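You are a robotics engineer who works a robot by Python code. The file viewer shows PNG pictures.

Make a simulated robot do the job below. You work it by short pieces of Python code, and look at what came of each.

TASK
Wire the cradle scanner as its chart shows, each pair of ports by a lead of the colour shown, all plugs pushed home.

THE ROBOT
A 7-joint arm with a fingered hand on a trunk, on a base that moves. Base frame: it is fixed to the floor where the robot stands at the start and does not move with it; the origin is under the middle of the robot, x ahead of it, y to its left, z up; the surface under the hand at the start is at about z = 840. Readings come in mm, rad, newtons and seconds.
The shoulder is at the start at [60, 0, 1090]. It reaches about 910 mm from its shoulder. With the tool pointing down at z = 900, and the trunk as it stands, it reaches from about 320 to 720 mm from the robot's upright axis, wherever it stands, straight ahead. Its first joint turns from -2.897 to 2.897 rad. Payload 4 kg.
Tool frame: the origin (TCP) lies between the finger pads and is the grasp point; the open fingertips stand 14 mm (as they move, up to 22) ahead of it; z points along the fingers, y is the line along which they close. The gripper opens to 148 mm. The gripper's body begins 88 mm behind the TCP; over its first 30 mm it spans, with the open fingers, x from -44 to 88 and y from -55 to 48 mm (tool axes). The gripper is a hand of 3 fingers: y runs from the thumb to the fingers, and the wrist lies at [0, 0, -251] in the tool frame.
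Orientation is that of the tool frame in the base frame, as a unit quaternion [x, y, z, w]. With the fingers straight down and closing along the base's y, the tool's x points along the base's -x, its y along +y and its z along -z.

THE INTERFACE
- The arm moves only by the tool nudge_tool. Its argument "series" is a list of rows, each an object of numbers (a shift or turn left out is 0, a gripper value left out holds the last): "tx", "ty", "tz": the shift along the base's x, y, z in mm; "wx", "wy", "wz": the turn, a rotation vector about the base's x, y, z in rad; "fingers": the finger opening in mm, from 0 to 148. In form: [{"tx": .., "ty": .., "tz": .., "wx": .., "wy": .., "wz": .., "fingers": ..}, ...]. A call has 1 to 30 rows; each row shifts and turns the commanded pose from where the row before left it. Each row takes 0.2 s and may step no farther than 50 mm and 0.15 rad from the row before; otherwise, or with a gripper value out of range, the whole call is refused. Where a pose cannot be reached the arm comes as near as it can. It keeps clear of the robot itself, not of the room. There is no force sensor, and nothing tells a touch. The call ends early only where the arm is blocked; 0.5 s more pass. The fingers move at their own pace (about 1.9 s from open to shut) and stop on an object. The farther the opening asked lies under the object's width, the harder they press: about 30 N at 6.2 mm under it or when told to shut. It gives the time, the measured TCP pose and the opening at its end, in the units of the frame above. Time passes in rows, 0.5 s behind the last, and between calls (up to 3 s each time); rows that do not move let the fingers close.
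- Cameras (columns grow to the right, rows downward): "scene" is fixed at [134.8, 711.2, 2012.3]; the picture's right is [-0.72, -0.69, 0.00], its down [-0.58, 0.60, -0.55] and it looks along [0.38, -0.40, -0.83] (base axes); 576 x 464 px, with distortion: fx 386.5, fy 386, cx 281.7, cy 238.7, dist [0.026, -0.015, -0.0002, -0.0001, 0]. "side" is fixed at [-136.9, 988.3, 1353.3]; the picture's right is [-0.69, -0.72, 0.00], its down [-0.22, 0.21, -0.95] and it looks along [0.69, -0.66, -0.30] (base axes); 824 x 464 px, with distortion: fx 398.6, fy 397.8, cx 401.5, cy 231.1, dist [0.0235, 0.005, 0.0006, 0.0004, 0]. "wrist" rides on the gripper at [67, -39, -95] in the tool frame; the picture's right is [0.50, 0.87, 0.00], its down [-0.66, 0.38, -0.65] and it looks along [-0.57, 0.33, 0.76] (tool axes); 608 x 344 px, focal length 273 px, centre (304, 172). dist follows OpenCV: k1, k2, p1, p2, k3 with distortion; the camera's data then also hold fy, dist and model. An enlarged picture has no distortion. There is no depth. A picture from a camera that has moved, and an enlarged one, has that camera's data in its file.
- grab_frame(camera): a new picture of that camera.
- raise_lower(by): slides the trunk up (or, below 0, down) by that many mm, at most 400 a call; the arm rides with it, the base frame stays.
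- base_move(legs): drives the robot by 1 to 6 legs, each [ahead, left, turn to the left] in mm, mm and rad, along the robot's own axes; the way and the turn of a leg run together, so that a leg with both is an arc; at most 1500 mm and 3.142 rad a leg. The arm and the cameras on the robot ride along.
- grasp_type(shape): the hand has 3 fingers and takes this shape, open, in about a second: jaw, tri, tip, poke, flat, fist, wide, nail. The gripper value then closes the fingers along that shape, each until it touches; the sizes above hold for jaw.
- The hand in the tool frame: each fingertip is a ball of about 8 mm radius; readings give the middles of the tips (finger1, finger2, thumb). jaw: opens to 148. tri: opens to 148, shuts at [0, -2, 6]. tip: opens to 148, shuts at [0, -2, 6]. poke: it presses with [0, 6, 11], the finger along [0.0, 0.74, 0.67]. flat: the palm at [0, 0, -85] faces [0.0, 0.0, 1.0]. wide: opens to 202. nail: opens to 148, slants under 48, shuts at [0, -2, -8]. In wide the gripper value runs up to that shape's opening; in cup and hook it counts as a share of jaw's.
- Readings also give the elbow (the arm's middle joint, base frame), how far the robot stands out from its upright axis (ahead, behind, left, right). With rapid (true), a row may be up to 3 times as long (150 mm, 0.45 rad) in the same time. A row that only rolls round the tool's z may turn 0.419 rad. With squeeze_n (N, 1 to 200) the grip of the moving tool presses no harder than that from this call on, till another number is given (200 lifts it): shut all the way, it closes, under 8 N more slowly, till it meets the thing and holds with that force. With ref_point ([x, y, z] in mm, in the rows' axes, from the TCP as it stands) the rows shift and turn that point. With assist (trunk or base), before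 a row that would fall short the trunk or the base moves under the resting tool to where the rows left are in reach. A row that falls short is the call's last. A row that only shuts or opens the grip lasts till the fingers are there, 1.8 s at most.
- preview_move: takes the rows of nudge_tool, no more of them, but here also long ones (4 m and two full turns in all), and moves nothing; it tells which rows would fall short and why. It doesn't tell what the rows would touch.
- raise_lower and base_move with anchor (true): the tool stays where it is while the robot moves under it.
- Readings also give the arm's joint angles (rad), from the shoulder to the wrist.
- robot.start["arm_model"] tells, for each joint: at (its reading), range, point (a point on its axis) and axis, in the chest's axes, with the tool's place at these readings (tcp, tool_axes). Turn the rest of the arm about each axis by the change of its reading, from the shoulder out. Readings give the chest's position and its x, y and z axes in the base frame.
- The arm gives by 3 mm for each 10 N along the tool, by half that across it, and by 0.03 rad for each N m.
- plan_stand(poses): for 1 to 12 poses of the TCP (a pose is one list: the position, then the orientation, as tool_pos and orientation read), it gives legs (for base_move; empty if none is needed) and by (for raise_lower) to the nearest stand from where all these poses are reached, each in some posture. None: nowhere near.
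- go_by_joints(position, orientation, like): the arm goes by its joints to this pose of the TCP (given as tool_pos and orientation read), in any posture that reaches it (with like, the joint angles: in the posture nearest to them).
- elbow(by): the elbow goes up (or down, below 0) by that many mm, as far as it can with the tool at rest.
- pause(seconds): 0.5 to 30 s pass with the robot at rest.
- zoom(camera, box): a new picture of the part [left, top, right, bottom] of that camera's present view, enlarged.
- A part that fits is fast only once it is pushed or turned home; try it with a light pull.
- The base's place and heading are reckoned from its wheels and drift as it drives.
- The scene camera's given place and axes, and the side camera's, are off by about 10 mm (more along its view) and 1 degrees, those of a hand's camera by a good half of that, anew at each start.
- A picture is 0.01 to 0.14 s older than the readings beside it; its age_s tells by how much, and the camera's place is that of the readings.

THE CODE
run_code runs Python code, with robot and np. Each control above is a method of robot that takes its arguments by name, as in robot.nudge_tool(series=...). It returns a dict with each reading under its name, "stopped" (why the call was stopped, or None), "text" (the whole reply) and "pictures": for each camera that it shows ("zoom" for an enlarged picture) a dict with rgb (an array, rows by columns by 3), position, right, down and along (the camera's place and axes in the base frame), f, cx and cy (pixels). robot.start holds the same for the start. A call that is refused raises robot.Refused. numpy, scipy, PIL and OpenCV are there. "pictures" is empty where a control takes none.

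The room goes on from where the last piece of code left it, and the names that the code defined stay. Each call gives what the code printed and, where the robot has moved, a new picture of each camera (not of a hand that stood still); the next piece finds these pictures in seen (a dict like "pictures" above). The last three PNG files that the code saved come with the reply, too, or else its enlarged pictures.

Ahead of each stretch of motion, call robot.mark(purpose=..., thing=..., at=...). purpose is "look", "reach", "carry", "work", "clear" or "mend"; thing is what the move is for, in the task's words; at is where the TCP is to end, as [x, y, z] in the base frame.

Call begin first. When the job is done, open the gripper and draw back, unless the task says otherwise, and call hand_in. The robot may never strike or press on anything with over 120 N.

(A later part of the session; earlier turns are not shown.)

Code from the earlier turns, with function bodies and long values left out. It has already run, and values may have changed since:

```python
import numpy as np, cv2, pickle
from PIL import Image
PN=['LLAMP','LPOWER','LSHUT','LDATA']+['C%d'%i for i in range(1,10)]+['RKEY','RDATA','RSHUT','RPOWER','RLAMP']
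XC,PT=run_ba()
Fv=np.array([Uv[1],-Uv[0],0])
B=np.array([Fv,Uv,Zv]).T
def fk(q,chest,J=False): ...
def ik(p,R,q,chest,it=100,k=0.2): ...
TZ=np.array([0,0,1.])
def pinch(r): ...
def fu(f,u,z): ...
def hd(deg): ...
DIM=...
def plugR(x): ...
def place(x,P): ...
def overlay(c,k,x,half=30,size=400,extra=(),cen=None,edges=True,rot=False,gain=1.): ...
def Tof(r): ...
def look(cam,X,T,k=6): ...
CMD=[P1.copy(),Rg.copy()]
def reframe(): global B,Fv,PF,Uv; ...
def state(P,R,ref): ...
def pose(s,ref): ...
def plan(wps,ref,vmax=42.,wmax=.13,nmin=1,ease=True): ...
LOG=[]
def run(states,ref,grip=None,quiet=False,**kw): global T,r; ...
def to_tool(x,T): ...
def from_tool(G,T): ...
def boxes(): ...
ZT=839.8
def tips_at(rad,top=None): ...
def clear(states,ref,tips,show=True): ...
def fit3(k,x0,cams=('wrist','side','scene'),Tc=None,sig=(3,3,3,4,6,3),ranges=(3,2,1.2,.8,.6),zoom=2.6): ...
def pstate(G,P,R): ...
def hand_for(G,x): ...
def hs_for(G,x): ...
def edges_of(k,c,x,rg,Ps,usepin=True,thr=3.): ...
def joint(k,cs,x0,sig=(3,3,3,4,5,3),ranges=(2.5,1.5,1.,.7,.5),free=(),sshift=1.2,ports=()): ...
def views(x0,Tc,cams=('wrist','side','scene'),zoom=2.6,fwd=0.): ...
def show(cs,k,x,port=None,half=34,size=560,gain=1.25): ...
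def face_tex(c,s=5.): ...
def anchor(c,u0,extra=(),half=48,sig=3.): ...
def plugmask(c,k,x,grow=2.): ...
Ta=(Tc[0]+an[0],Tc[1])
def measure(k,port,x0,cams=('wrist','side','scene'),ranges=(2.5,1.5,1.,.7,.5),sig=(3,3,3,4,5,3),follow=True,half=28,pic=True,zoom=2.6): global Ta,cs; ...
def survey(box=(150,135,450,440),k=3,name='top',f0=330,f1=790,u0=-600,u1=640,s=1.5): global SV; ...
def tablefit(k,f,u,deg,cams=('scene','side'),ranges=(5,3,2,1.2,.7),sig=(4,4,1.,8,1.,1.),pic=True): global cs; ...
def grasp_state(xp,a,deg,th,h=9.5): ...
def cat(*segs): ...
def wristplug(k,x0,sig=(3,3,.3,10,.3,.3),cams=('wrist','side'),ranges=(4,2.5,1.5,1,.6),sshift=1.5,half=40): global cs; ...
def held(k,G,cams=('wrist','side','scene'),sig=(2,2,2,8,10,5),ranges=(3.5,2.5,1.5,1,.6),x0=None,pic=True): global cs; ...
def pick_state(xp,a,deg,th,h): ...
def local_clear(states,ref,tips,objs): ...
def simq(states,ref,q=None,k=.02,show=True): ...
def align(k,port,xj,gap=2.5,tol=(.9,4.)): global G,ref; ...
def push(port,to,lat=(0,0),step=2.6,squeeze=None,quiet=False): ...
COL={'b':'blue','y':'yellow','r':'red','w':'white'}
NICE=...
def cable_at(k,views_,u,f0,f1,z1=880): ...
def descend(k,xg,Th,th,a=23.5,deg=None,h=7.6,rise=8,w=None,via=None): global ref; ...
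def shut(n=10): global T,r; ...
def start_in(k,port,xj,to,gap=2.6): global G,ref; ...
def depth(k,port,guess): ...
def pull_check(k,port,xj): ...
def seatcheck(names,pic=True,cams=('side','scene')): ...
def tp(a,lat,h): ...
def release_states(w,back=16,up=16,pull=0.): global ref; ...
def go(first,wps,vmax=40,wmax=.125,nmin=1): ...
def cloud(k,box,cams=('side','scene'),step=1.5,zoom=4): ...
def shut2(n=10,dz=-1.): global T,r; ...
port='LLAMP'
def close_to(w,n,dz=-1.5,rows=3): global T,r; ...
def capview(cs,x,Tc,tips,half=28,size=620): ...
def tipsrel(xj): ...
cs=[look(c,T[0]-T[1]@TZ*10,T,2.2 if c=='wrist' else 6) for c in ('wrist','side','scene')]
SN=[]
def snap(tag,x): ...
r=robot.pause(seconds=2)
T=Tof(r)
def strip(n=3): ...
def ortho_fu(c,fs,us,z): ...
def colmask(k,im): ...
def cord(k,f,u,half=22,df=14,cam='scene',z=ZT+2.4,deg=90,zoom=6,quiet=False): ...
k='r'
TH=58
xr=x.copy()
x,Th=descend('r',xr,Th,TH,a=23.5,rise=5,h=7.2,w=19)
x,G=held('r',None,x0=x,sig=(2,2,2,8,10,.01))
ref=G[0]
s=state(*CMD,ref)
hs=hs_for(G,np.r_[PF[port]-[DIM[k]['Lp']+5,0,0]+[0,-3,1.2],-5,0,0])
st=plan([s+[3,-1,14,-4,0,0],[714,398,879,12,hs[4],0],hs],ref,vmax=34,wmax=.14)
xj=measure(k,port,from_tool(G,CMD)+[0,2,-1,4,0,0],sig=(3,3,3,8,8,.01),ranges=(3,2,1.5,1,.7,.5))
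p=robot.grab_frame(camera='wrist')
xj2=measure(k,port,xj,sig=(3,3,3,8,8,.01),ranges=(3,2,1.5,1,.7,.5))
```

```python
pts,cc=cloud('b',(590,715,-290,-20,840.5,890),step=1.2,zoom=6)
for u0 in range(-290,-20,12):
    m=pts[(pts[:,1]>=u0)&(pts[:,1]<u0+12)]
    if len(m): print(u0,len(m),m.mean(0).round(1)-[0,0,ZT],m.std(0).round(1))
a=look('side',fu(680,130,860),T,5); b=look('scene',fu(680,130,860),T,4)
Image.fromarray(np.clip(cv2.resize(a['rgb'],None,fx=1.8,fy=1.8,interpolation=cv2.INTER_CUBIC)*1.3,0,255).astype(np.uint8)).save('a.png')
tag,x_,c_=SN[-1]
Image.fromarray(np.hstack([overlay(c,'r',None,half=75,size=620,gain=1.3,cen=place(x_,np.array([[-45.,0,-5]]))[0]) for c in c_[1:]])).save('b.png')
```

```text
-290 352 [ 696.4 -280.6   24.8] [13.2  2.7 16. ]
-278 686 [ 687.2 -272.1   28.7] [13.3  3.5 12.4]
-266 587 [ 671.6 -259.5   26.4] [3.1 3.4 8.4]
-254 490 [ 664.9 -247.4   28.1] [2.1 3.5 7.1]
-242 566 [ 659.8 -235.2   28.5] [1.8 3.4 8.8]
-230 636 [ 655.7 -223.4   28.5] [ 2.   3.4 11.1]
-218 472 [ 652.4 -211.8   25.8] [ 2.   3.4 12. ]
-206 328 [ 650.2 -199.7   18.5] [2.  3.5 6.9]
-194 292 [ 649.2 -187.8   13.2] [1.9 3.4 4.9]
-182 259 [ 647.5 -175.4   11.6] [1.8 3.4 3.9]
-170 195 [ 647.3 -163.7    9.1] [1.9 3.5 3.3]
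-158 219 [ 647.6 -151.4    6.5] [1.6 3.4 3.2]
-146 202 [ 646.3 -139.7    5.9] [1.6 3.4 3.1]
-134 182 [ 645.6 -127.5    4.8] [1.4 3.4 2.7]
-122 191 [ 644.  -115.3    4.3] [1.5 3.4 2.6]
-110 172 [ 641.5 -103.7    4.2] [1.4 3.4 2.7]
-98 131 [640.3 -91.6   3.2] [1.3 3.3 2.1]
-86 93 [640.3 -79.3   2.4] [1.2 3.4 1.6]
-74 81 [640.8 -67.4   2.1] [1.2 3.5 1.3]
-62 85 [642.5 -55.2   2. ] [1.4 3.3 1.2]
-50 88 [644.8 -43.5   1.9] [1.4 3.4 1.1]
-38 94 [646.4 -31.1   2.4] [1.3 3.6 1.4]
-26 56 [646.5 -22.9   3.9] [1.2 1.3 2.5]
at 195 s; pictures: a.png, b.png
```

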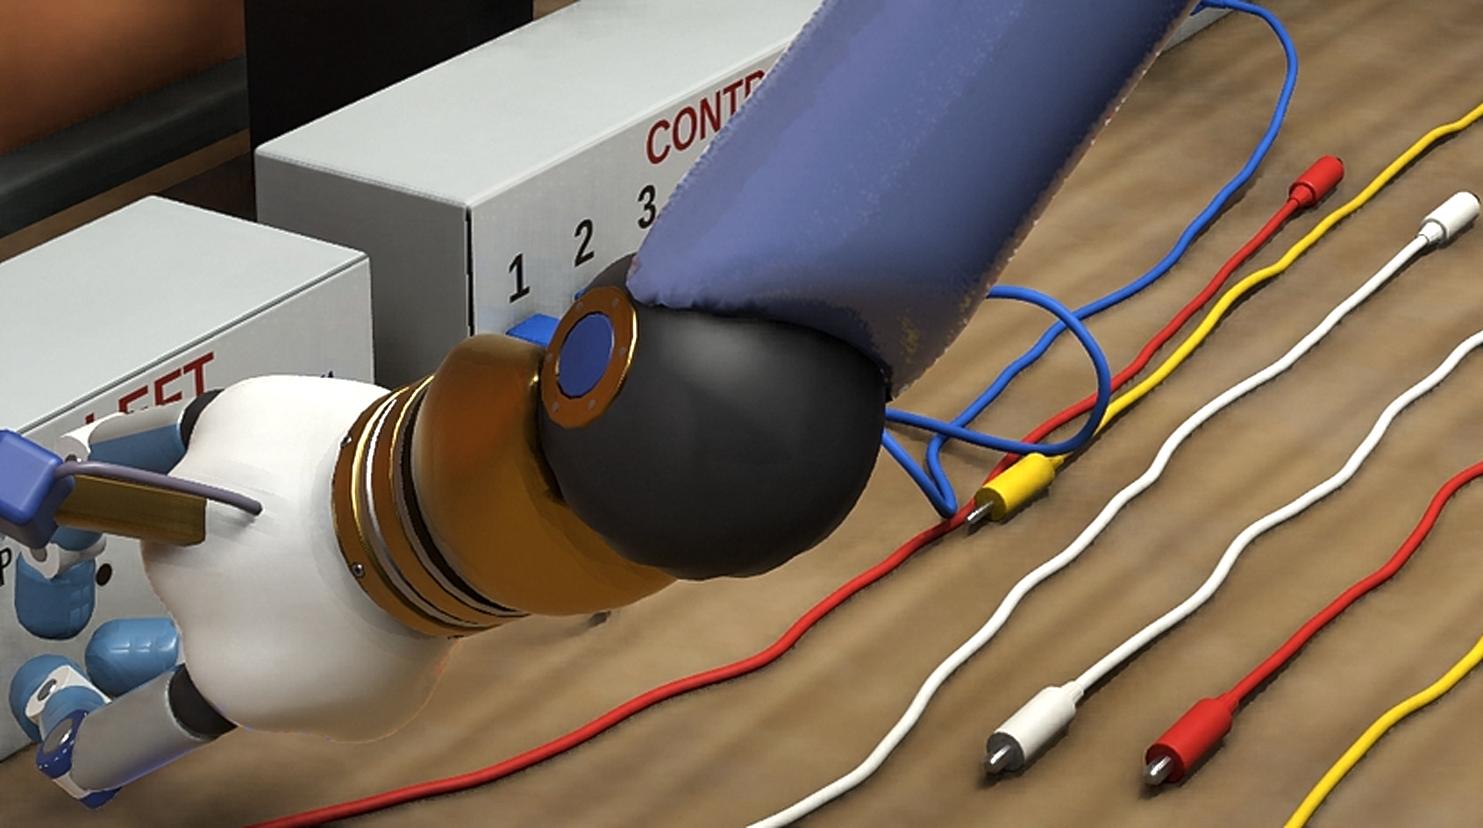

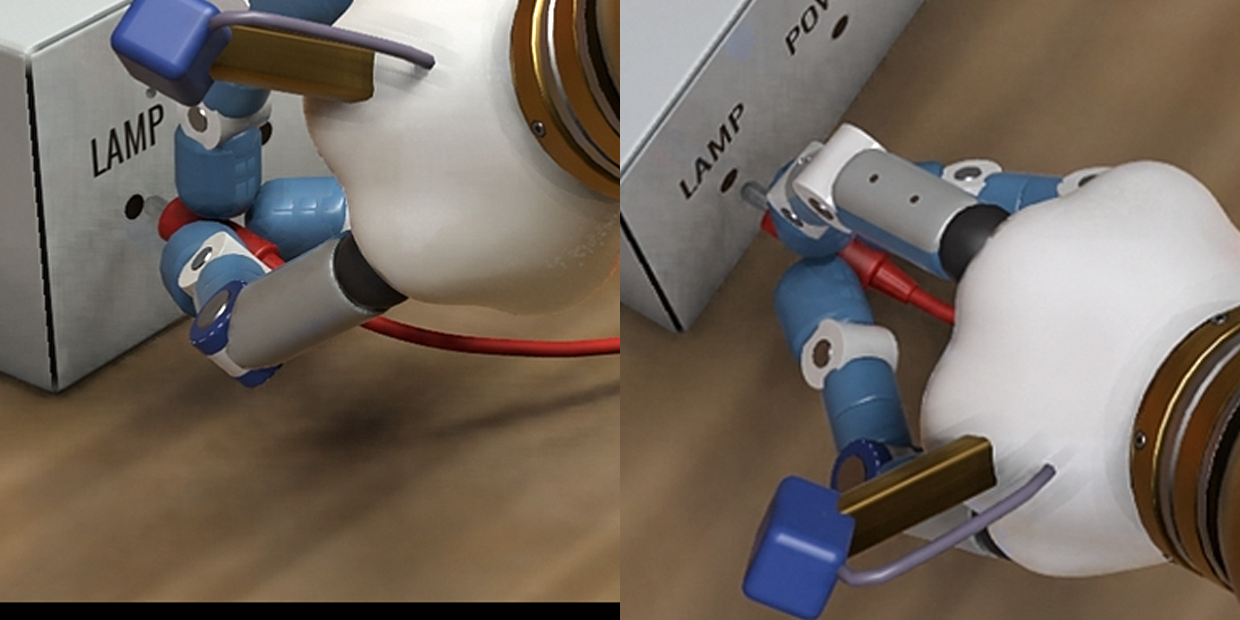

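```python
xr=tablefit('r',712,428,45,cams=('side',),sig=(12,12,.1,15,.2,.01),ranges=(14,7,3,1.2,.7),pic=True)
ref=pinch(17.5); s=state(*CMD,ref); TH=60
xr[2]=845.6; xr[4:]=0
gs=grasp_state(xr,24,xr[3],TH,7.4); print(s,gs)
st=plan([(s+gs)/2*[1,1,0,1,1,1]+[-3,0,878,0,0,0],gs+[0,0,13,0,0,0]],ref,vmax=25); print(len(st)); clear(st+[gs],ref,tips_at(17.5)); q=simq(st[::3]+[st[-1]],ref,k=0)
```

```text
fit [708.83 449.73 845.57  54.98   0.01   0.  ] sd [0.2  0.21 0.1  0.55 0.2  0.01] handshift [0. 0. 0.] {} [135] rms 0.30 ports []
[710.91 394.38 880.91  -5.72  58.43   0.  ] [695.06 430.08 847.2   54.98  60.     0.  ]
11
clearance {'box0': (17.4, 'tip0', 0), 'table': (-1.7, 'dist1', 11)}
[[-3.71 58.48 -1.03  0.9  -0.1   1.67  1.25 -0.64  0.43  0.  ]
 [15.52 58.98 -0.88  0.83 -0.03  1.83  0.54 -0.59  0.79  0.  ]
 [37.04 59.54 -0.56  0.85  0.19  1.85 -0.18 -0.58  0.98  0.  ]
 [53.79 59.97 -0.3   0.97  0.4   1.74 -0.79 -0.48  1.14  0.  ]
 [54.98 60.   -0.28  0.98  0.42  1.73 -0.85 -0.47  1.16  0.  ]]
at 195 s; pictures: o.png
```

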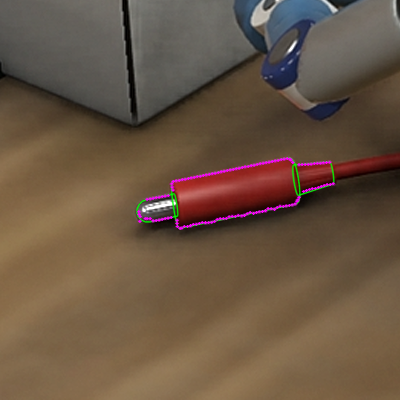

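```python
robot.mark(purpose='mend',thing='red plug (left end), dropped on the table',at=list(pose(gs,ref)[0]))
run(st,ref,grip=19)
x,Th=wristplug('r',xr,sig=(2,2,.2,4,.3,.01),cams=('wrist','side','scene'),half=40)
xr=x.copy(); xr[4:]=0
x,Th=descend('r',xr,Th,TH,a=24,rise=5,h=7.4,w=19)
close_to(9.5,2.5,-1.5,rows=2)
x,G=held('r',None,x0=x,sig=(2,2,2,8,10,.01),pic=False); snap('c2.5',x)
r=robot.nudge_tool(series=[dict(),dict(),dict(),dict()],squeeze_n=8); T=Tof(r); print(r['width'],r['fingertips'],r['clock'])
x,G=held('r',None,x0=x,sig=(2,2,2,8,10,.01),pic=False); snap('c8',x)
strip(3)
```

```text
t 197.7 cmd [695.06 430.08 860.2   54.98  60.     0.  ] meas-cmd [-0.36 -0.32  0.02  0.03 -0.33 -0.27] w 19.8 tips [[15.0, 9.6, 5.9], [-15.3, 8.6, 6.6], [0.5, -16.5, 6.2]] q [-0.25  0.99  0.46  1.72 -0.83 -0.44  1.12] trunk 65.0
fit [708.93 449.46 845.54  54.85   0.05   0.  ] sd [0.15 0.17 0.11 0.25 0.27 0.01] handshift [ 0.01  0.48 -0.13] {} [89, 70, 56] rms 0.21 ports []
hand-cmd [-0.17  0.36 -0.12] tips in plug frame [[-10.3, -0.2, 37.5], [-23.2, -14.6, 14.2], [-23.1, 15.0, 15.2]]
clearance {'table': (-1.7, 'dist1', 3)}
t 198.7 cmd [695.25 429.54 847.3   54.85  60.     0.  ] meas-cmd [-0.32 -0.52  1.72  0.32 -0.13 -0.16] w 19.9 tips [[15.0, 9.6, 5.9], [-15.3, 8.6, 6.6], [0.7, -16.2, 5.6]] q [-0.26  1.02  0.45  1.71 -0.82 -0.46  1.1 ] trunk 65.0
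fit [709.18 449.34 845.54  55.16   0.04  -0.  ] sd [0.9  0.9  0.2  0.39 0.42 0.01] handshift [-1.03  0.49  0.  ] {} [118] rms 0.23 ports []
hand-cmd [-1.19  0.25  0.86] tips in plug frame [[-11.5, 0.5, 25.6], [-24.3, -13.9, 2.2], [-24.4, 15.6, 3.9]]
close: w 16.4 [[10.3, 6.7, 3.5], [-11.2, 8.5, 5.6], [-0.1, -14.4, 5.3]] radii [12.3 14.1 14.4] t 199.5
fit [708.84 450.01 845.32  56.26  -0.32   0.  ] sd [0.18 0.2  0.15 0.49 0.57 0.01] handshift [-0.42  0.24 -0.01] {} [95, 70, 48] rms 0.27 ports []
change [-0.34  0.68 -0.21  1.1  -0.35  0.  ] tips in plug frame [[-16.2, 0.0, 20.1], [-23.4, -12.2, 3.7], [-24.1, 13.2, 2.2]]
13.6 [[7.6, 4.5, 3.2], [-9.6, 8.0, 5.2], [0.1, -13.0, 4.7]] 200.8
fit [708.96 449.98 845.38  56.96   0.06   0.  ] sd [0.19 0.21 0.15 0.52 0.61 0.01] handshift [-0.51 -0.09  0.1 ] {} [79, 68, 46] rms 0.24 ports []
change [ 0.11 -0.04  0.05  0.7   0.38  0.  ] tips in plug frame [[-18.6, 0.7, 17.2], [-23.8, -10.8, 4.9], [-24.6, 12.3, 3.3]]
at 201 s; pictures: scene, wrist, side, o.png
```

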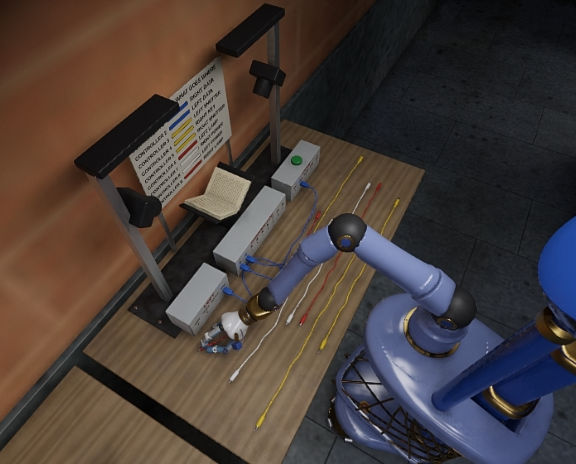

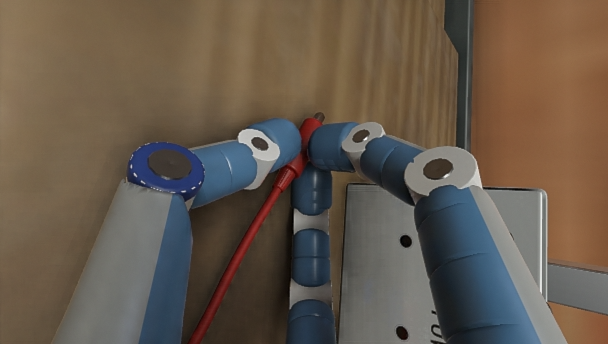

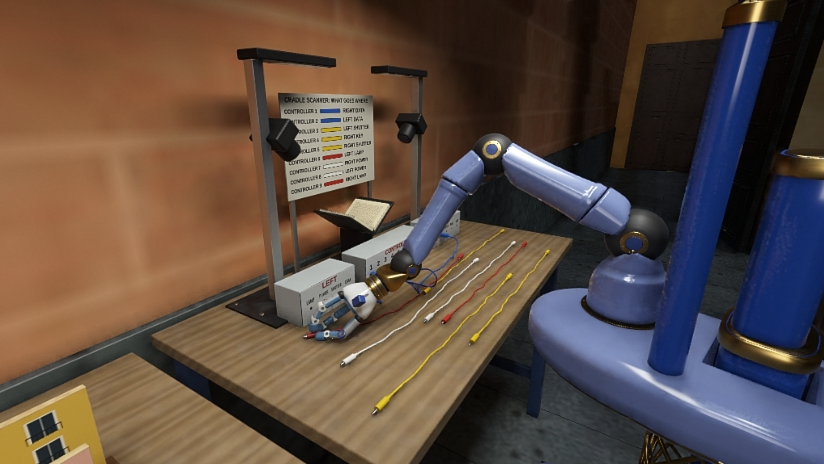

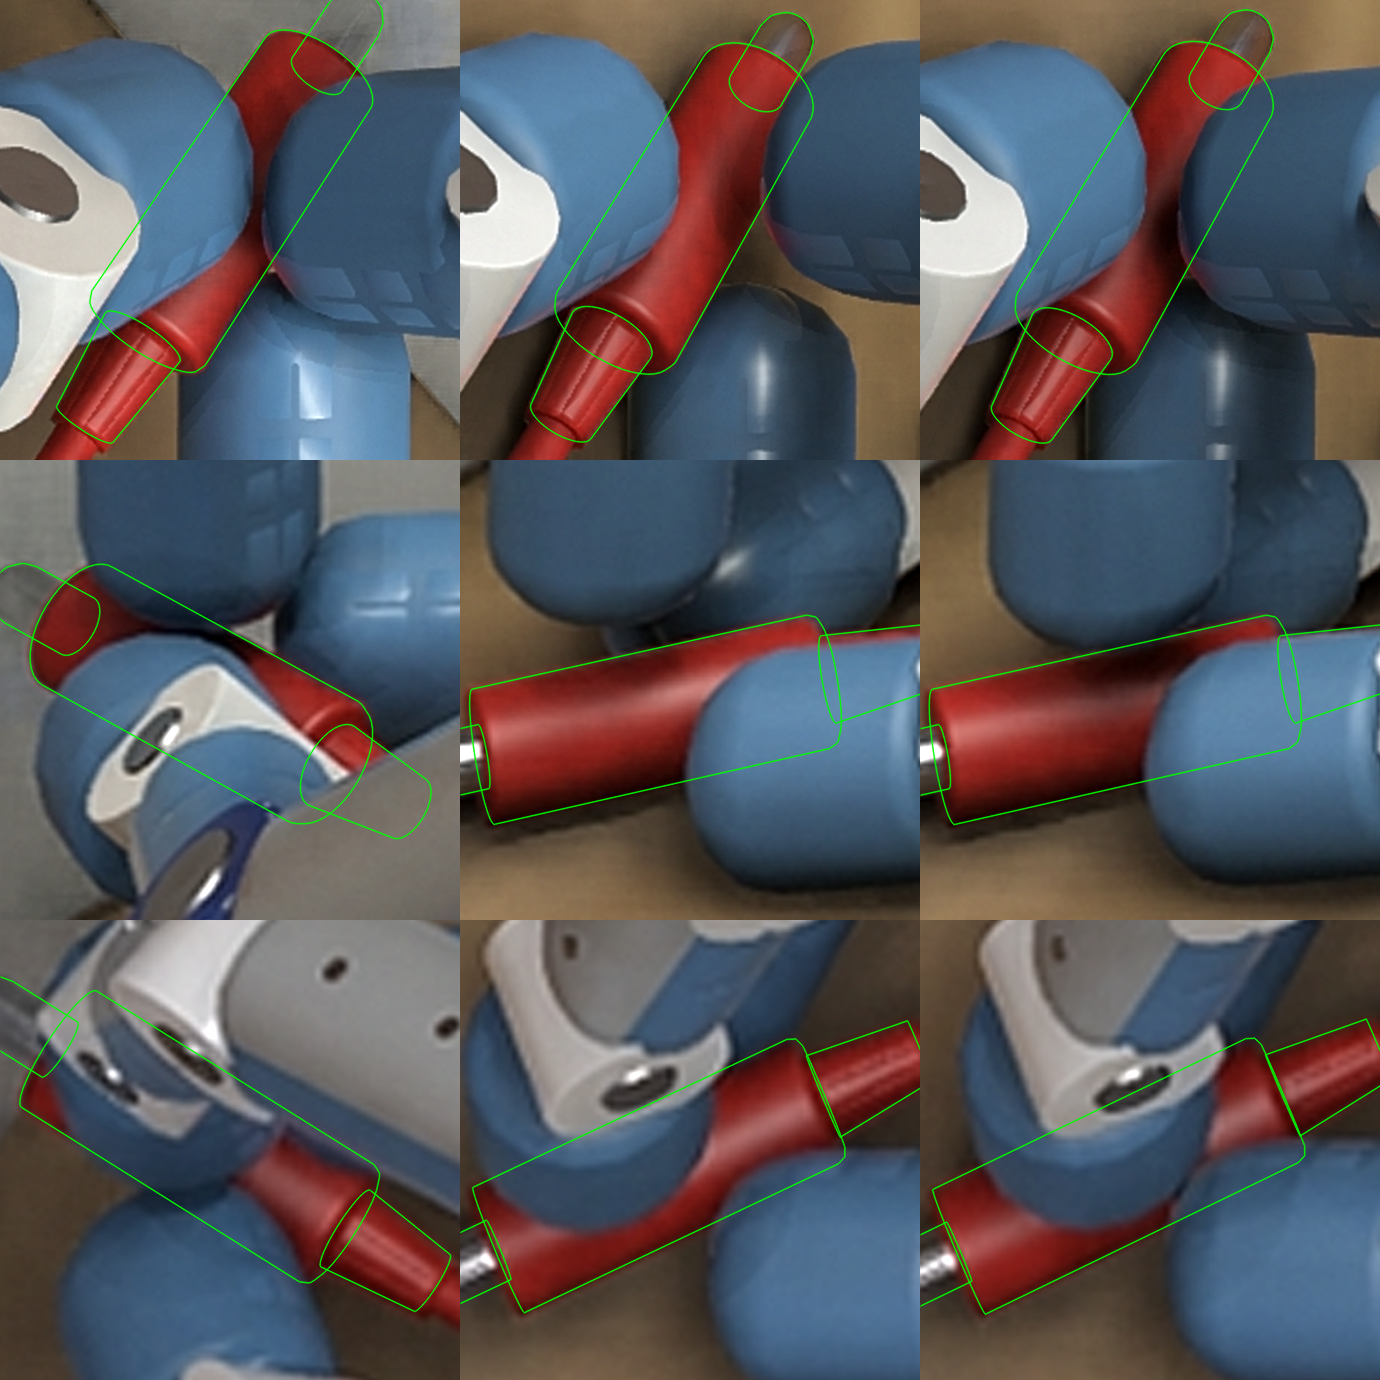

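```python
def tiph(xj):
    t=(np.array(r['fingertips'])@Ta[1].T+Ta[0]-B@xj[:3])@plugR(np.r_[xj[:5],0]); return t
def enter(k,port,xj,dep=5.,gap=2.5,lim=2.):
    """square the plug to the hole and push the pin in, in one go"""
    global G,ref
    G=to_tool(np.r_[xj[:5],0],CMD); ref=G[0]; Lp=DIM[k]['Lp']; s=state(*CMD,ref)
    ang=np.where(np.abs(xj[3:5])>lim,np.sign(xj[3:5])*lim*.5,xj[3:5]); t=np.radians(ang)
    hs=hs_for(G,np.r_[PF[port]-[Lp+gap,Lp*t[0],Lp*t[1]],ang,0]); hs[5]=s[5]
    n=max(1,int(np.ceil(np.abs(hs[3:5]-s[3:5]).max()/5)))
    st=[s+(hs-s)*(i+1)/n for i in range(n)]+[hs+[1.,0,0,0,0,0]]+[hs+[d,0,0,0,0,0] for d in np.linspace(1,gap+dep,4)[1:]]
    robot.mark(purpose='work',thing='%s plug into %s'%(COL[k],NICE[port]),at=list(pose(hs,ref)[0]+Fv*(Lp+gap)))
    run(st,ref)
ref=G[0]; s=state(*CMD,ref)
hs=hs_for(G,np.r_[PF[port]-[DIM[k]['Lp']+5,0,0]+[0,-3,0],-5,-3,0]); hs[5]=0; print(s,hs)
st=plan([s+[1,-4,13,-4,0,0],[725,408,878,12,hs[4],0],hs],ref,vmax=34,wmax=.14)
print(len(st)); clear(st,ref,r['fingertips'])
robot.mark(purpose='carry',thing='red plug to LEFT LAMP',at=list(pose(hs,ref)[0]))
run(st,ref)
xj=measure(k,port,from_tool(G,CMD)+[0,2,-1,4,2,0],sig=(3,3,3,8,8,.01),ranges=(3,2,1.5,1,.7,.5),pic=False); tipsrel(xj); snap('port3',xj)
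if sum(len(c['edges']) for c in cs)>80:
    enter(k,port,xj,dep=5.5)
    xj=measure(k,port,np.r_[PF[port]-[6,0,0],0,0,0],follow=False,sig=(3,1.5,1.5,5,5,.01),ranges=(3,2,1.5,1,.7,.5),pic=False); tipsrel(xj); snap('in',xj)
strip(3)
```

```text
[709.81 449.92 845.29  54.85  60.     0.  ] [734.6  391.69 879.08  -6.83  56.67   0.  ]
11
clearance {'table': (8.4, 'dist1', 0)}
t 203.6 cmd [734.6  391.69 879.08  -6.83  56.67   0.  ] meas-cmd [-0.22  0.42 -0.38  0.15  0.38  0.01] w 10.6 tips [[7.0, 4.4, 4.8], [-12.5, 7.6, 5.8], [-0.2, -11.7, 4.6]] q [-1.13  0.91 -0.23  1.62  1.45 -0.56  0.34] trunk 65.0
anchor [-0.99  1.31 -0.67] sd [0.27 0.22 0.24] corr 0.99 2408
fit [736.99 393.47 880.78  -2.71   1.48   0.18] sd [1.67 1.66 1.72 7.64 7.73 0.01] handshift [ 0.01  0.04 -0.02] {} [4, 4, 3] rms 0.54 ports []
front-port [-12.11  -1.23   1.69] tip-port [-2.62 -1.68  1.94] hand-cmd [-0.98  1.35 -0.69]
tips in plug frame [[-19.6, 0.5, 15.0], [-28.3, -11.5, 1.9], [-27.1, 11.4, 3.3]]
at 205 s; pictures: scene, wrist, side, o.png
```

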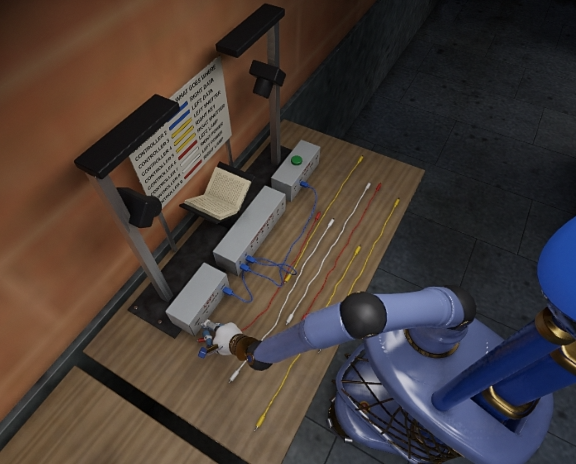

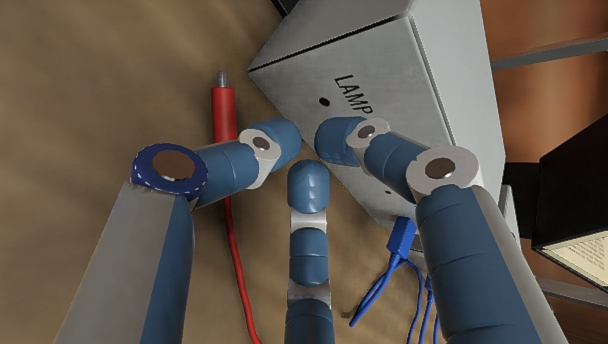

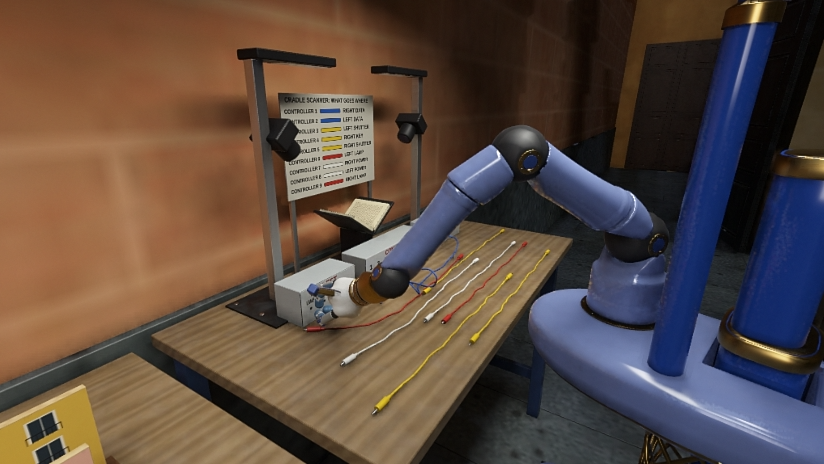

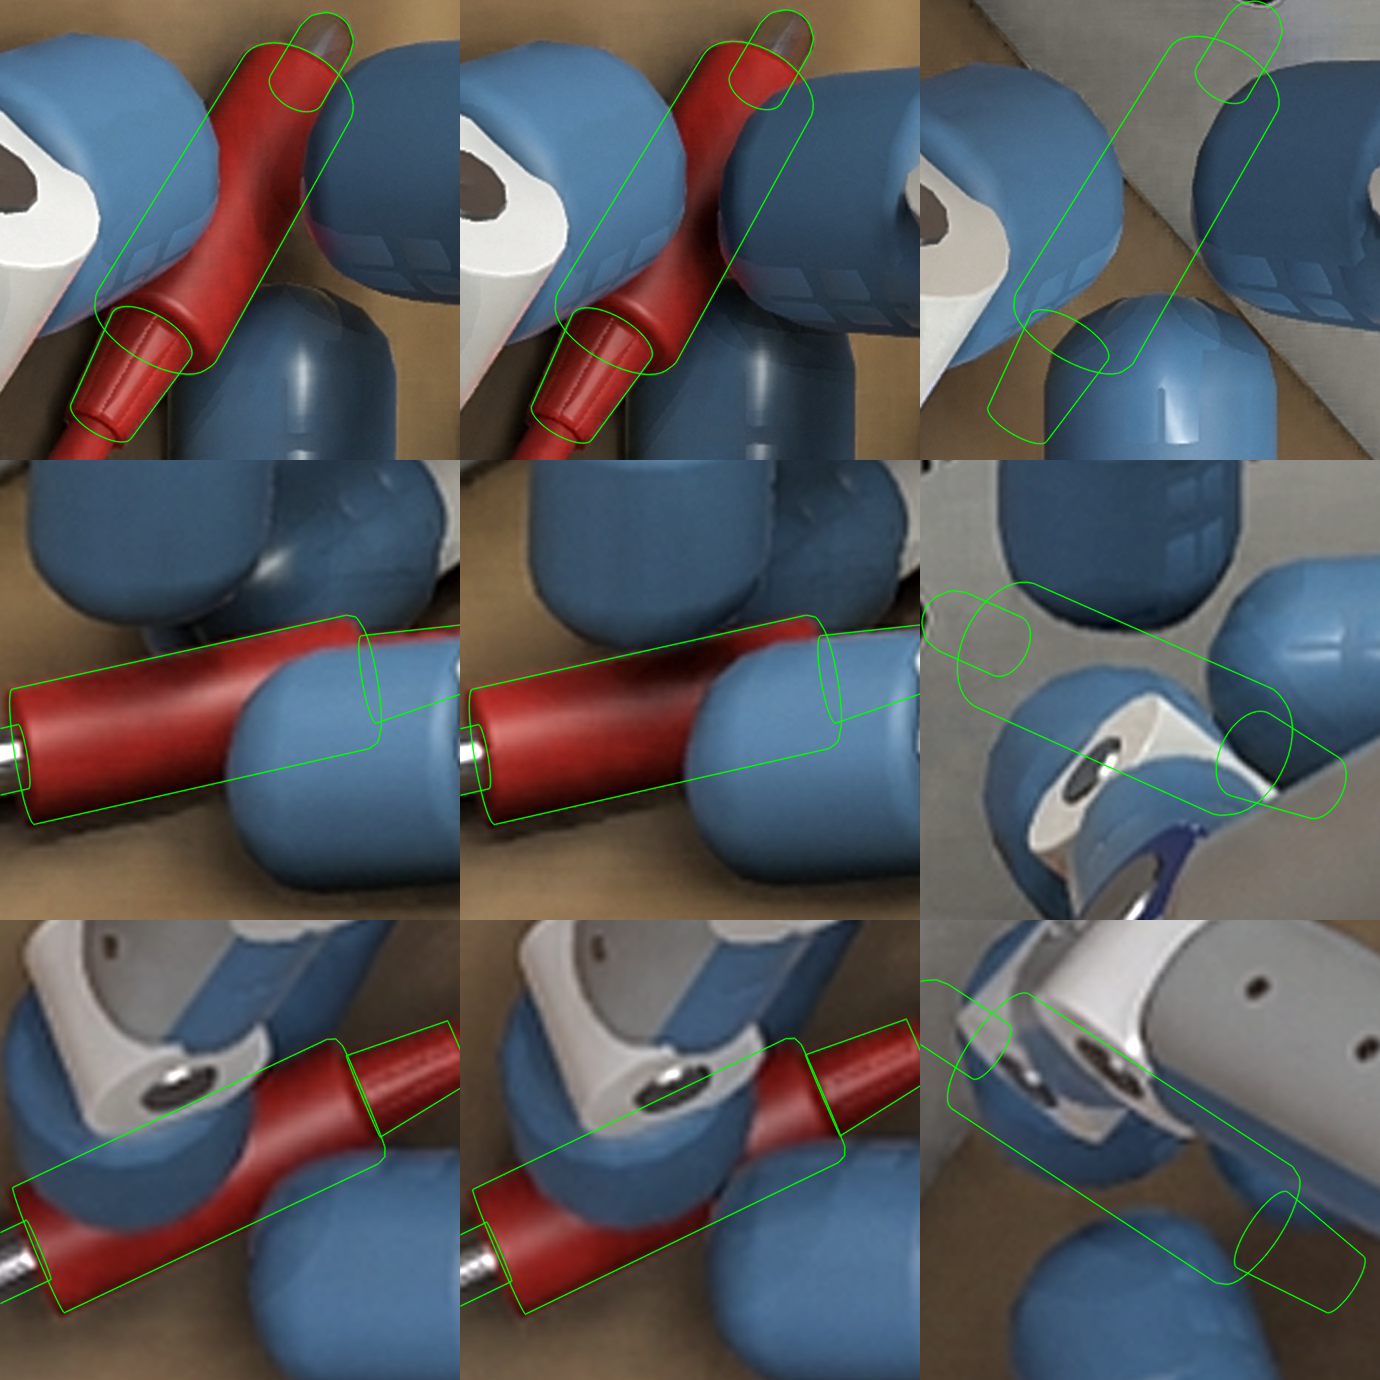

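```python
CH=np.array([41.,112,1090])
def jdv(q,qd,ref):
    h=1e-3; f=lambda q_:(lambda p,R:p+R@ref)(*fk(q_,CH))
    return (f(q+h*qd)-2*f(q)+f(q-h*qd))/h**2
def drift(states,ref,q0,q1=None,start=None,show=True,dt=.2):
    q=np.array(q0,float); qs=[q]
    for i,s in enumerate(states):
        if q1 is not None:
            t=(i+1)/len(states); q=q.copy(); q[2]=q0[2]*(1-t)+q1[2]*t
        q,e=ik(*pose(s,ref),q,CH,it=30,k=0); qs.append(q)
    qs=np.array(qs); tot=np.zeros(3)
    for i,s in enumerate(states):
        a=jdv((qs[i]+qs[i+1])/2,(qs[i+1]-qs[i])/dt,ref); fw=hd(s[3]); lf=hd(s[3]+90); v=np.array([a@fw,a@lf,a[2]]); tot+=v*dt
    if show: print('integral of swing accel (fwd,left,up) mm/s',tot.round(0),'q end',qs[-1].round(2))
    return tot
def replay(i0,i1,wps,**kw):
    keep=[CMD[0].copy(),CMD[1].copy()]; CMD[:]=[LOG[i0][0].copy(),LOG[i0][1].copy()]
    rf=np.array([0,0,22.]); end=state(LOG[i1][0],LOG[i1][1],rf); s0=state(*CMD,rf)
    st_=plan([end],rf,**kw); CMD[:]=keep
    print(LOG[i0][2]['clock'],'->',LOG[i1][2]['clock'],s0.round(0),end.round(0),len(st_))
    q0=ik(*pose(s0,rf),np.array(LOG[i0][2]['joint angles']),CH,k=0)[0]
    drift(st_,rf,q0,np.array(LOG[i1][2]['joint angles']))
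for i in range(55,len(LOG)): print(i,LOG[i][2]['clock'],end='; ')
print()
ck={round(l[2]['clock'],1):i for i,l in enumerate(LOG)}
for t,kw in ((120.5,dict(vmax=32,wmax=.11)),(150.5,dict(vmax=28,wmax=.11)),(160.1,dict(vmax=22,wmax=.1)),(178.7,dict(vmax=32)),(181.9,dict(vmax=28,wmax=.11)),(184.1,dict(vmax=30,wmax=.13)),(190.9,dict(vmax=34,wmax=.14)),(203.6,dict(vmax=34,wmax=.14))):
    replay(ck[t]-1,ck[t],None,**kw)
```

```text
55 116.0; 56 120.5; 57 122.1; 58 123.9; 59 125.4; 60 126.4; 61 127.5; 62 129.4; 63 134.0; 64 135.6; 65 138.8; 66 143.9; 67 146.7; 68 150.5; 69 153.1; 70 154.3; 71 157.1; 72 160.1; 73 162.4; 74 171.5; 75 172.4; 76 174.9; 77 178.7; 78 179.9; 79 181.9; 80 184.1; 81 186.6; 82 187.5; 83 190.9; 84 197.7; 85 198.7; 86 203.6; 
116.0 -> 120.5 [641. 494. 864. 104.  63.   0.] [727. 257. 882.  -2.  63.   3.] 20
integral of swing accel (fwd,left,up) mm/s [-314.   60. -115.] q end [-1.04  0.84 -0.42  2.04  0.45 -0.69  1.28]
146.7 -> 150.5 [632. 325. 862.  82.  60.   0.] [722. 394. 882.  -2.  60.   0.] 16
integral of swing accel (fwd,left,up) mm/s [-363.  334.   25.] q end [-1.6   1.16 -0.92  1.72  0.84 -0.15  1.35]
157.1 -> 160.1 [692. 427. 862.  57.  52.   0.] [724. 394. 881.   2.  53.   0.] 13
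integral of swing accel (fwd,left,up) mm/s [-25.  81. 281.] q end [-1.47  1.03 -0.8   1.7   0.49 -0.08  1.48]
174.9 -> 178.7 [708. 433. 859.  53.  60.   0.] [583. 406. 854.  58.  60.   0.] 7
integral of swing accel (fwd,left,up) mm/s [-19. -19.  21.] q end [-0.37  0.8   0.24  2.19 -0.71 -0.81  1.02]
179.9 -> 181.9 [583. 406. 843.  58.  60.   0.] [647. 410. 875.  32.  60.   0.] 7
integral of swing accel (fwd,left,up) mm/s [-55.  31.   8.] q end [-0.64  0.76  0.17  2.12  0.05 -0.77  0.89]
181.9 -> 184.1 [647. 410. 875.  32.  60.   0.] [727. 393. 879.  -8.  58.   0.] 8
integral of swing accel (fwd,left,up) mm/s [-187.  141.  -33.] q end [-1.01  0.91 -0.04  1.61  1.4  -0.7   0.31]
187.5 -> 190.9 [682. 412. 845.  46.  58.   0.] [729. 393. 880.  -6.  58.   0.] 10
integral of swing accel (fwd,left,up) mm/s [-185.   72.   13.] q end [-1.03  0.91 -0.09  1.64  1.31 -0.66  0.39]
198.7 -> 203.6 [706. 444. 847.  55.  60.   0.] [728. 393. 880.  -7.  57.   0.] 11
integral of swing accel (fwd,left,up) mm/s [-201.   10.   84.] q end [-1.11  0.91 -0.2   1.62  1.45 -0.57  0.33]
at 205 s; pictures: none, as the robot has not moved
```

```python
xr=tablefit('r',722,436,45,cams=('side',),sig=(12,12,.1,15,.2,.01),ranges=(14,7,3,1.2,.7),pic=True)
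for n in PT:
    if n not in PN: print(n,(B.T@PT[n]).round(1))
print(boxes())
a=look('side',fu(760,390,925),T,6); b=look('scene',fu(760,390,925),T,6)
ZB=float(np.mean([(B.T@PT[n])[2] for n in PT if n.endswith('_t')])); print(ZB)
ed=np.array([fu(749.1,u,ZB) for u in (228,425)])
Image.fromarray(np.hstack([overlay(c,'r',None,half=45,size=620,gain=1.1,cen=fu(752,400,925),extra=[(ed,(255,0,0))]) for c in (a,b)])).save('b.png')
```

```text
fit [729.37 429.88 845.58  37.97   0.02  -0.  ] sd [0.21 0.2  0.1  0.62 0.2  0.01] handshift [0. 0. 0.] {} [121] rms 0.33 ports []
Cbl_t [838.3 178.8 933.3]
Cbr_t [ 835.  -159.2  933.5]
Cfl_b [750.  178.8 840.9]
Cfl_t [749.8 178.8 933.4]
Cfr_b [ 750.4 -157.6  840.6]
Cfr_t [ 750.6 -157.5  933.3]
Lbl_t [838.1 423.9 933.3]
Lbr_t [837.6 227.1 933.4]
Lfr_b [750.5 228.3 840.5]
Lfr_t [750.5 228.1 933.4]
Lft_b [750.4 423.5 840.9]
Lft_t [750.2 423.3 933.6]
Rbl_t [ 837.5 -201.9  933.6]
Rbr_t [ 837.6 -445.4  933.5]
Rfl_b [ 750.9 -203.4  840.6]
Rfl_t [ 751.  -203.4  933.4]
Rfr_b [ 750.5 -446.   840.8]
Rfr_t [ 750.7 -445.8  933.2]
pR1L [631.2 337.1 844.4]
pR2L [478.8 231.6 844.5]
pW1L [574.5 488.  844.5]
pW2L [518.2 249.3 844.5]
pY1L [607.  127.8 844.8]
pY2L [387.6 279.  844.4]
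pY3L [444.  557.3 844.5]
scr1 [875.3 440.5 847.2]
[(array([749.07, 228.05, 830.  ]), array([839.07, 423.33, 933.93])), (array([ 749.07, -157.51,  830.  ]), array([839.07, 178.82, 933.79])), (array([ 749.07, -445.83,  830.  ]), array([ 839.07, -203.38,  933.74])), (array([ 838, -110,  830]), array([1000,  130, 1030]))]
933.4068486115929
at 205 s; pictures: o.png, b.png
```

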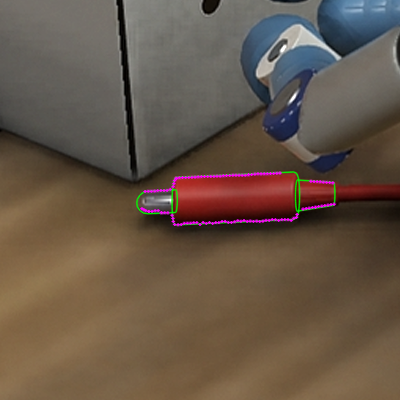

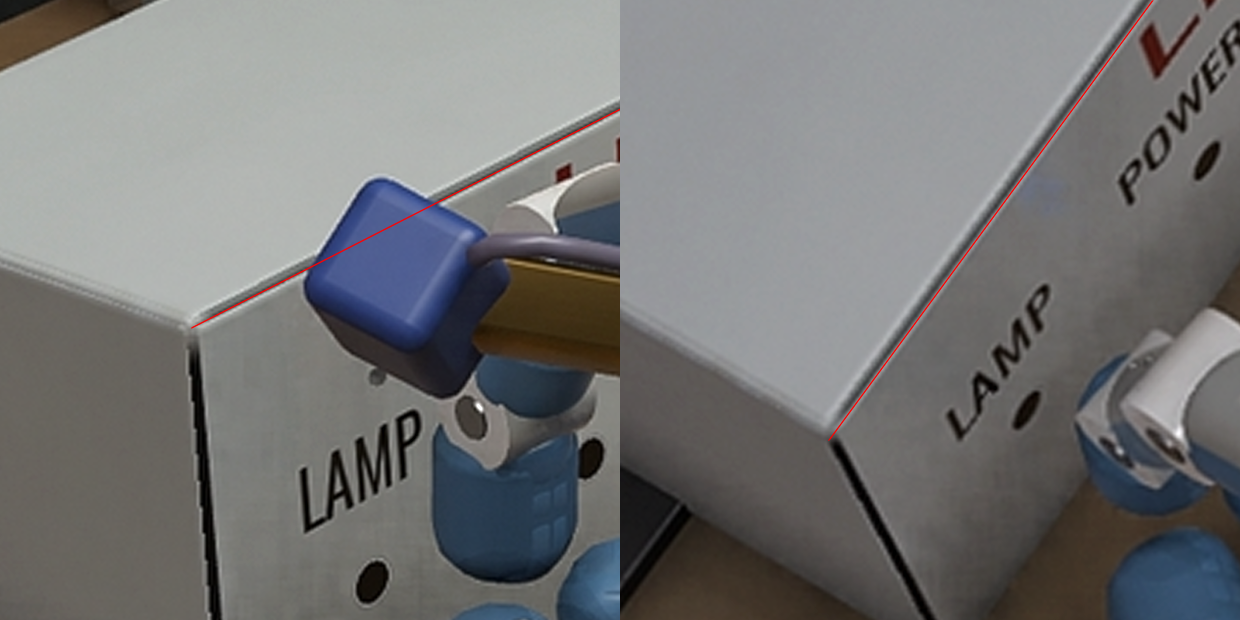

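```python
ZB=934.1; FE=749.6
lib21='''
def pinch_round(k,xr,TH=60,a=23.,w=19):
    """from just above the plug: look, set the tips on the table, close gently"""
    global x,Th,G
    x,Th=wristplug(k,xr,sig=(2,2,.2,4,.3,.01),cams=('wrist','side','scene'),half=40)
    xg=x.copy(); xg[4:]=0
    x,Th=descend(k,xg,Th,TH,a=a,rise=5,h=7.4,w=w)
    close_to(9.5,3,-1.5,rows=2)
    x,G=held(k,None,x0=x,sig=(2,2,2,8,10,.01))
    return x
def edge_states(P,psi,side,y0=-3.9,y1=4.6,th0=60,th1=72,n=7):
    """states of the pinch line's middle while the outer finger sinks past the edge; side +1: left finger is outside"""
    out=[]; lf=B.T@hd(psi+90); up_=np.array([0,0,1.])
    for t in np.linspace(0,1,n+1)[1:]:
        y=y0+(y1-y0)*t; ro=max(0,11+np.degrees(np.arcsin(min(y,4.2)/13.3)))*min(1,t*2.5); ro*=-side
        nh=up_*np.cos(np.radians(ro))-lf*np.sin(np.radians(ro))
        out.append(np.r_[P-y*nh,psi,th0+(th1-th0)*abs(ro)/29.4,ro])
    return out
PM=pinch(13.3)-TZ*1.
'''
open('lib21.py','w').write(lib21); exec(lib21)
ref=pinch(17.5); s=state(*CMD,ref); TH=60; k='r'
xr[2]=845.6; xr[4:]=0
gs=grasp_state(xr,23,xr[3],TH,7.4); print(s,gs)
st=plan([(s+gs)/2*[1,1,0,1,1,1]+[-3,0,876,0,0,0],gs+[0,0,13,0,0,0]],ref,vmax=25); print(len(st)); clear(st+[gs],ref,tips_at(17.5))
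es=edge_states(np.array([FE+.5,390,ZB+5.8]),58,1); print(np.array(es)); clear(es,PM,tips_at(14.5,11)); 
for e in es: clear([e],PM,tips_at(14.5,11))
q=simq(st[::3]+[st[-1]],ref,k=0); q=simq([[712,405,900,45,60,0],[735,392,950,56,60,0]]+es,PM,q=q,k=0)
```

```text
[709.83 394.83 881.04  -6.83  56.67   0.  ] [711.24 415.73 847.2   37.97  60.     0.  ]
9
clearance {'box0': (17.4, 'tip0', 0), 'table': (-1.7, 'dist1', 9)}
[[750.1  390.   942.59  58.    60.    -0.  ]
 [750.03 390.05 941.37  58.    61.36  -3.32]
 [750.06 390.02 940.15  58.    64.04  -9.89]
 [750.31 389.87 938.98  58.    66.17 -15.13]
 [750.74 389.6  937.86  58.    68.33 -20.4 ]
 [751.35 389.22 936.85  58.    70.51 -25.75]
 [752.02 388.8  935.89  58.    72.   -29.41]]
clearance {'box0': (-2.4, 'tip2', 6)}
clearance {'box0': (-2.1, 'dist1', 0)}
clearance {'box0': (-2.0, 'dist1', 0)}
clearance {'box0': (-0.8, 'dist1', 0)}
clearance {'box0': (-0.6, 'tip1', 0)}
clearance {'box0': (-0.6, 'tip1', 0)}
clearance {'box0': (-1.4, 'tip2', 0)}
clearance {'box0': (-2.4, 'tip2', 0)}
[[-4.88 56.82 -1.13  0.91 -0.24  1.64  1.38 -0.54  0.38  0.  ]
 [13.7  58.2  -0.97  0.85 -0.14  1.8   0.57 -0.53  0.85  0.  ]
 [33.35 59.66 -0.65  0.88  0.09  1.82 -0.12 -0.59  1.03  0.  ]
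 [37.97 60.   -0.57  0.9   0.14  1.8  -0.28 -0.59  1.06  0.  ]]
[[45.   60.   -0.4   0.83  0.26  1.8  -0.6  -0.5   1.18  0.  ]
 [56.   60.   -0.05  0.9   0.64  1.64 -1.51 -0.28  1.74  0.  ]
 [58.   60.   -0.07  0.94  0.61  1.54 -1.75 -0.32  1.94  0.  ]
 [58.   61.36  0.    0.99  0.72  1.58 -1.6  -0.25  1.68  0.  ]
 [58.   64.04  0.03  1.    0.75  1.64 -1.14 -0.27  1.09  0.  ]
 [58.   66.17 -0.05  0.96  0.63  1.67 -0.98 -0.4   0.92  0.  ]
 [58.   68.33 -0.09  0.95  0.56  1.7  -0.88 -0.51  0.78  0.  ]
 [58.   70.51 -0.12  0.96  0.51  1.71 -0.83 -0.61  0.65  0.  ]
 [58.   72.   -0.14  0.97  0.48  1.72 -0.81 -0.67  0.58  0.  ]]
at 205 s; pictures: none, as the robot has not moved
```

```python
robot.mark(purpose='mend',thing='red plug (left end), dropped on the table',at=list(pose(gs,ref)[0]))
run(st,ref,grip=19)
x=pinch_round('r',xr); snap('c3',x)
```

```text
t 207.5 cmd [711.24 415.73 860.2   37.97  60.     0.  ] meas-cmd [-0.2   0.5  -0.48 -0.13 -0.15 -0.04] w 20.1 tips [[14.2, 8.1, 6.9], [-15.9, 9.1, 5.9], [0.2, -17.7, 5.7]] q [-0.56  0.9   0.16  1.79 -0.27 -0.58  1.04] trunk 65.0
fit [729.54 429.73 845.4   38.26   0.06  -0.  ] sd [0.15 0.13 0.12 0.25 0.28 0.01] handshift [-0.36  0.62 -0.04] {} [95, 60, 64] rms 0.26 ports []
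hand-cmd [-0.45  0.88 -0.28] tips in plug frame [[-9.5, 1.3, 35.8], [-23.3, -14.5, 14.2], [-23.0, 16.7, 14.7]]
clearance {'box0': (18.9, 'tip0', 1), 'table': (-1.5, 'dist1', 3)}
t 208.9 cmd [711.83 414.79 847.43  38.26  60.    -0.  ] meas-cmd [-1.84  0.92  0.8   0.29  0.09  0.06] w 19.0 tips [[14.2, 8.1, 6.9], [-14.5, 8.8, 5.7], [-0.2, -16.7, 5.7]] q [-0.56  0.94  0.16  1.78 -0.28 -0.6   1.04] trunk 65.0
fit [729.58 429.48 845.4   38.33  -0.14  -0.  ] sd [0.9  0.89 0.2  0.37 0.43 0.01] handshift [-0.16  0.98  0.14] {} [120] rms 0.25 ports []
hand-cmd [-1.08  1.43  0.54] tips in plug frame [[-9.7, 1.4, 23.9], [-22.9, -13.6, 3.2], [-23.2, 15.6, 2.9]]
close: w 14.9 [[10.5, 5.1, 4.3], [-11.5, 8.3, 5.1], [-0.4, -14.3, 5.4]] radii [11.7 14.2 14.3] t 209.6
fit [728.67 430.7  845.14  40.52  -0.92  -0.  ] sd [0.18 0.17 0.16 0.51 0.61 0.01] handshift [-0.29  0.94  0.16] {} [91, 57, 46] rms 0.26 ports []
change [-0.9   1.22 -0.26  2.19 -0.78 -0.  ] tips in plug frame [[-14.5, 0.9, 19.1], [-22.8, -12.6, 3.5], [-22.4, 12.6, 1.9]]
at 210 s; pictures: scene, wrist, side, o.png
```

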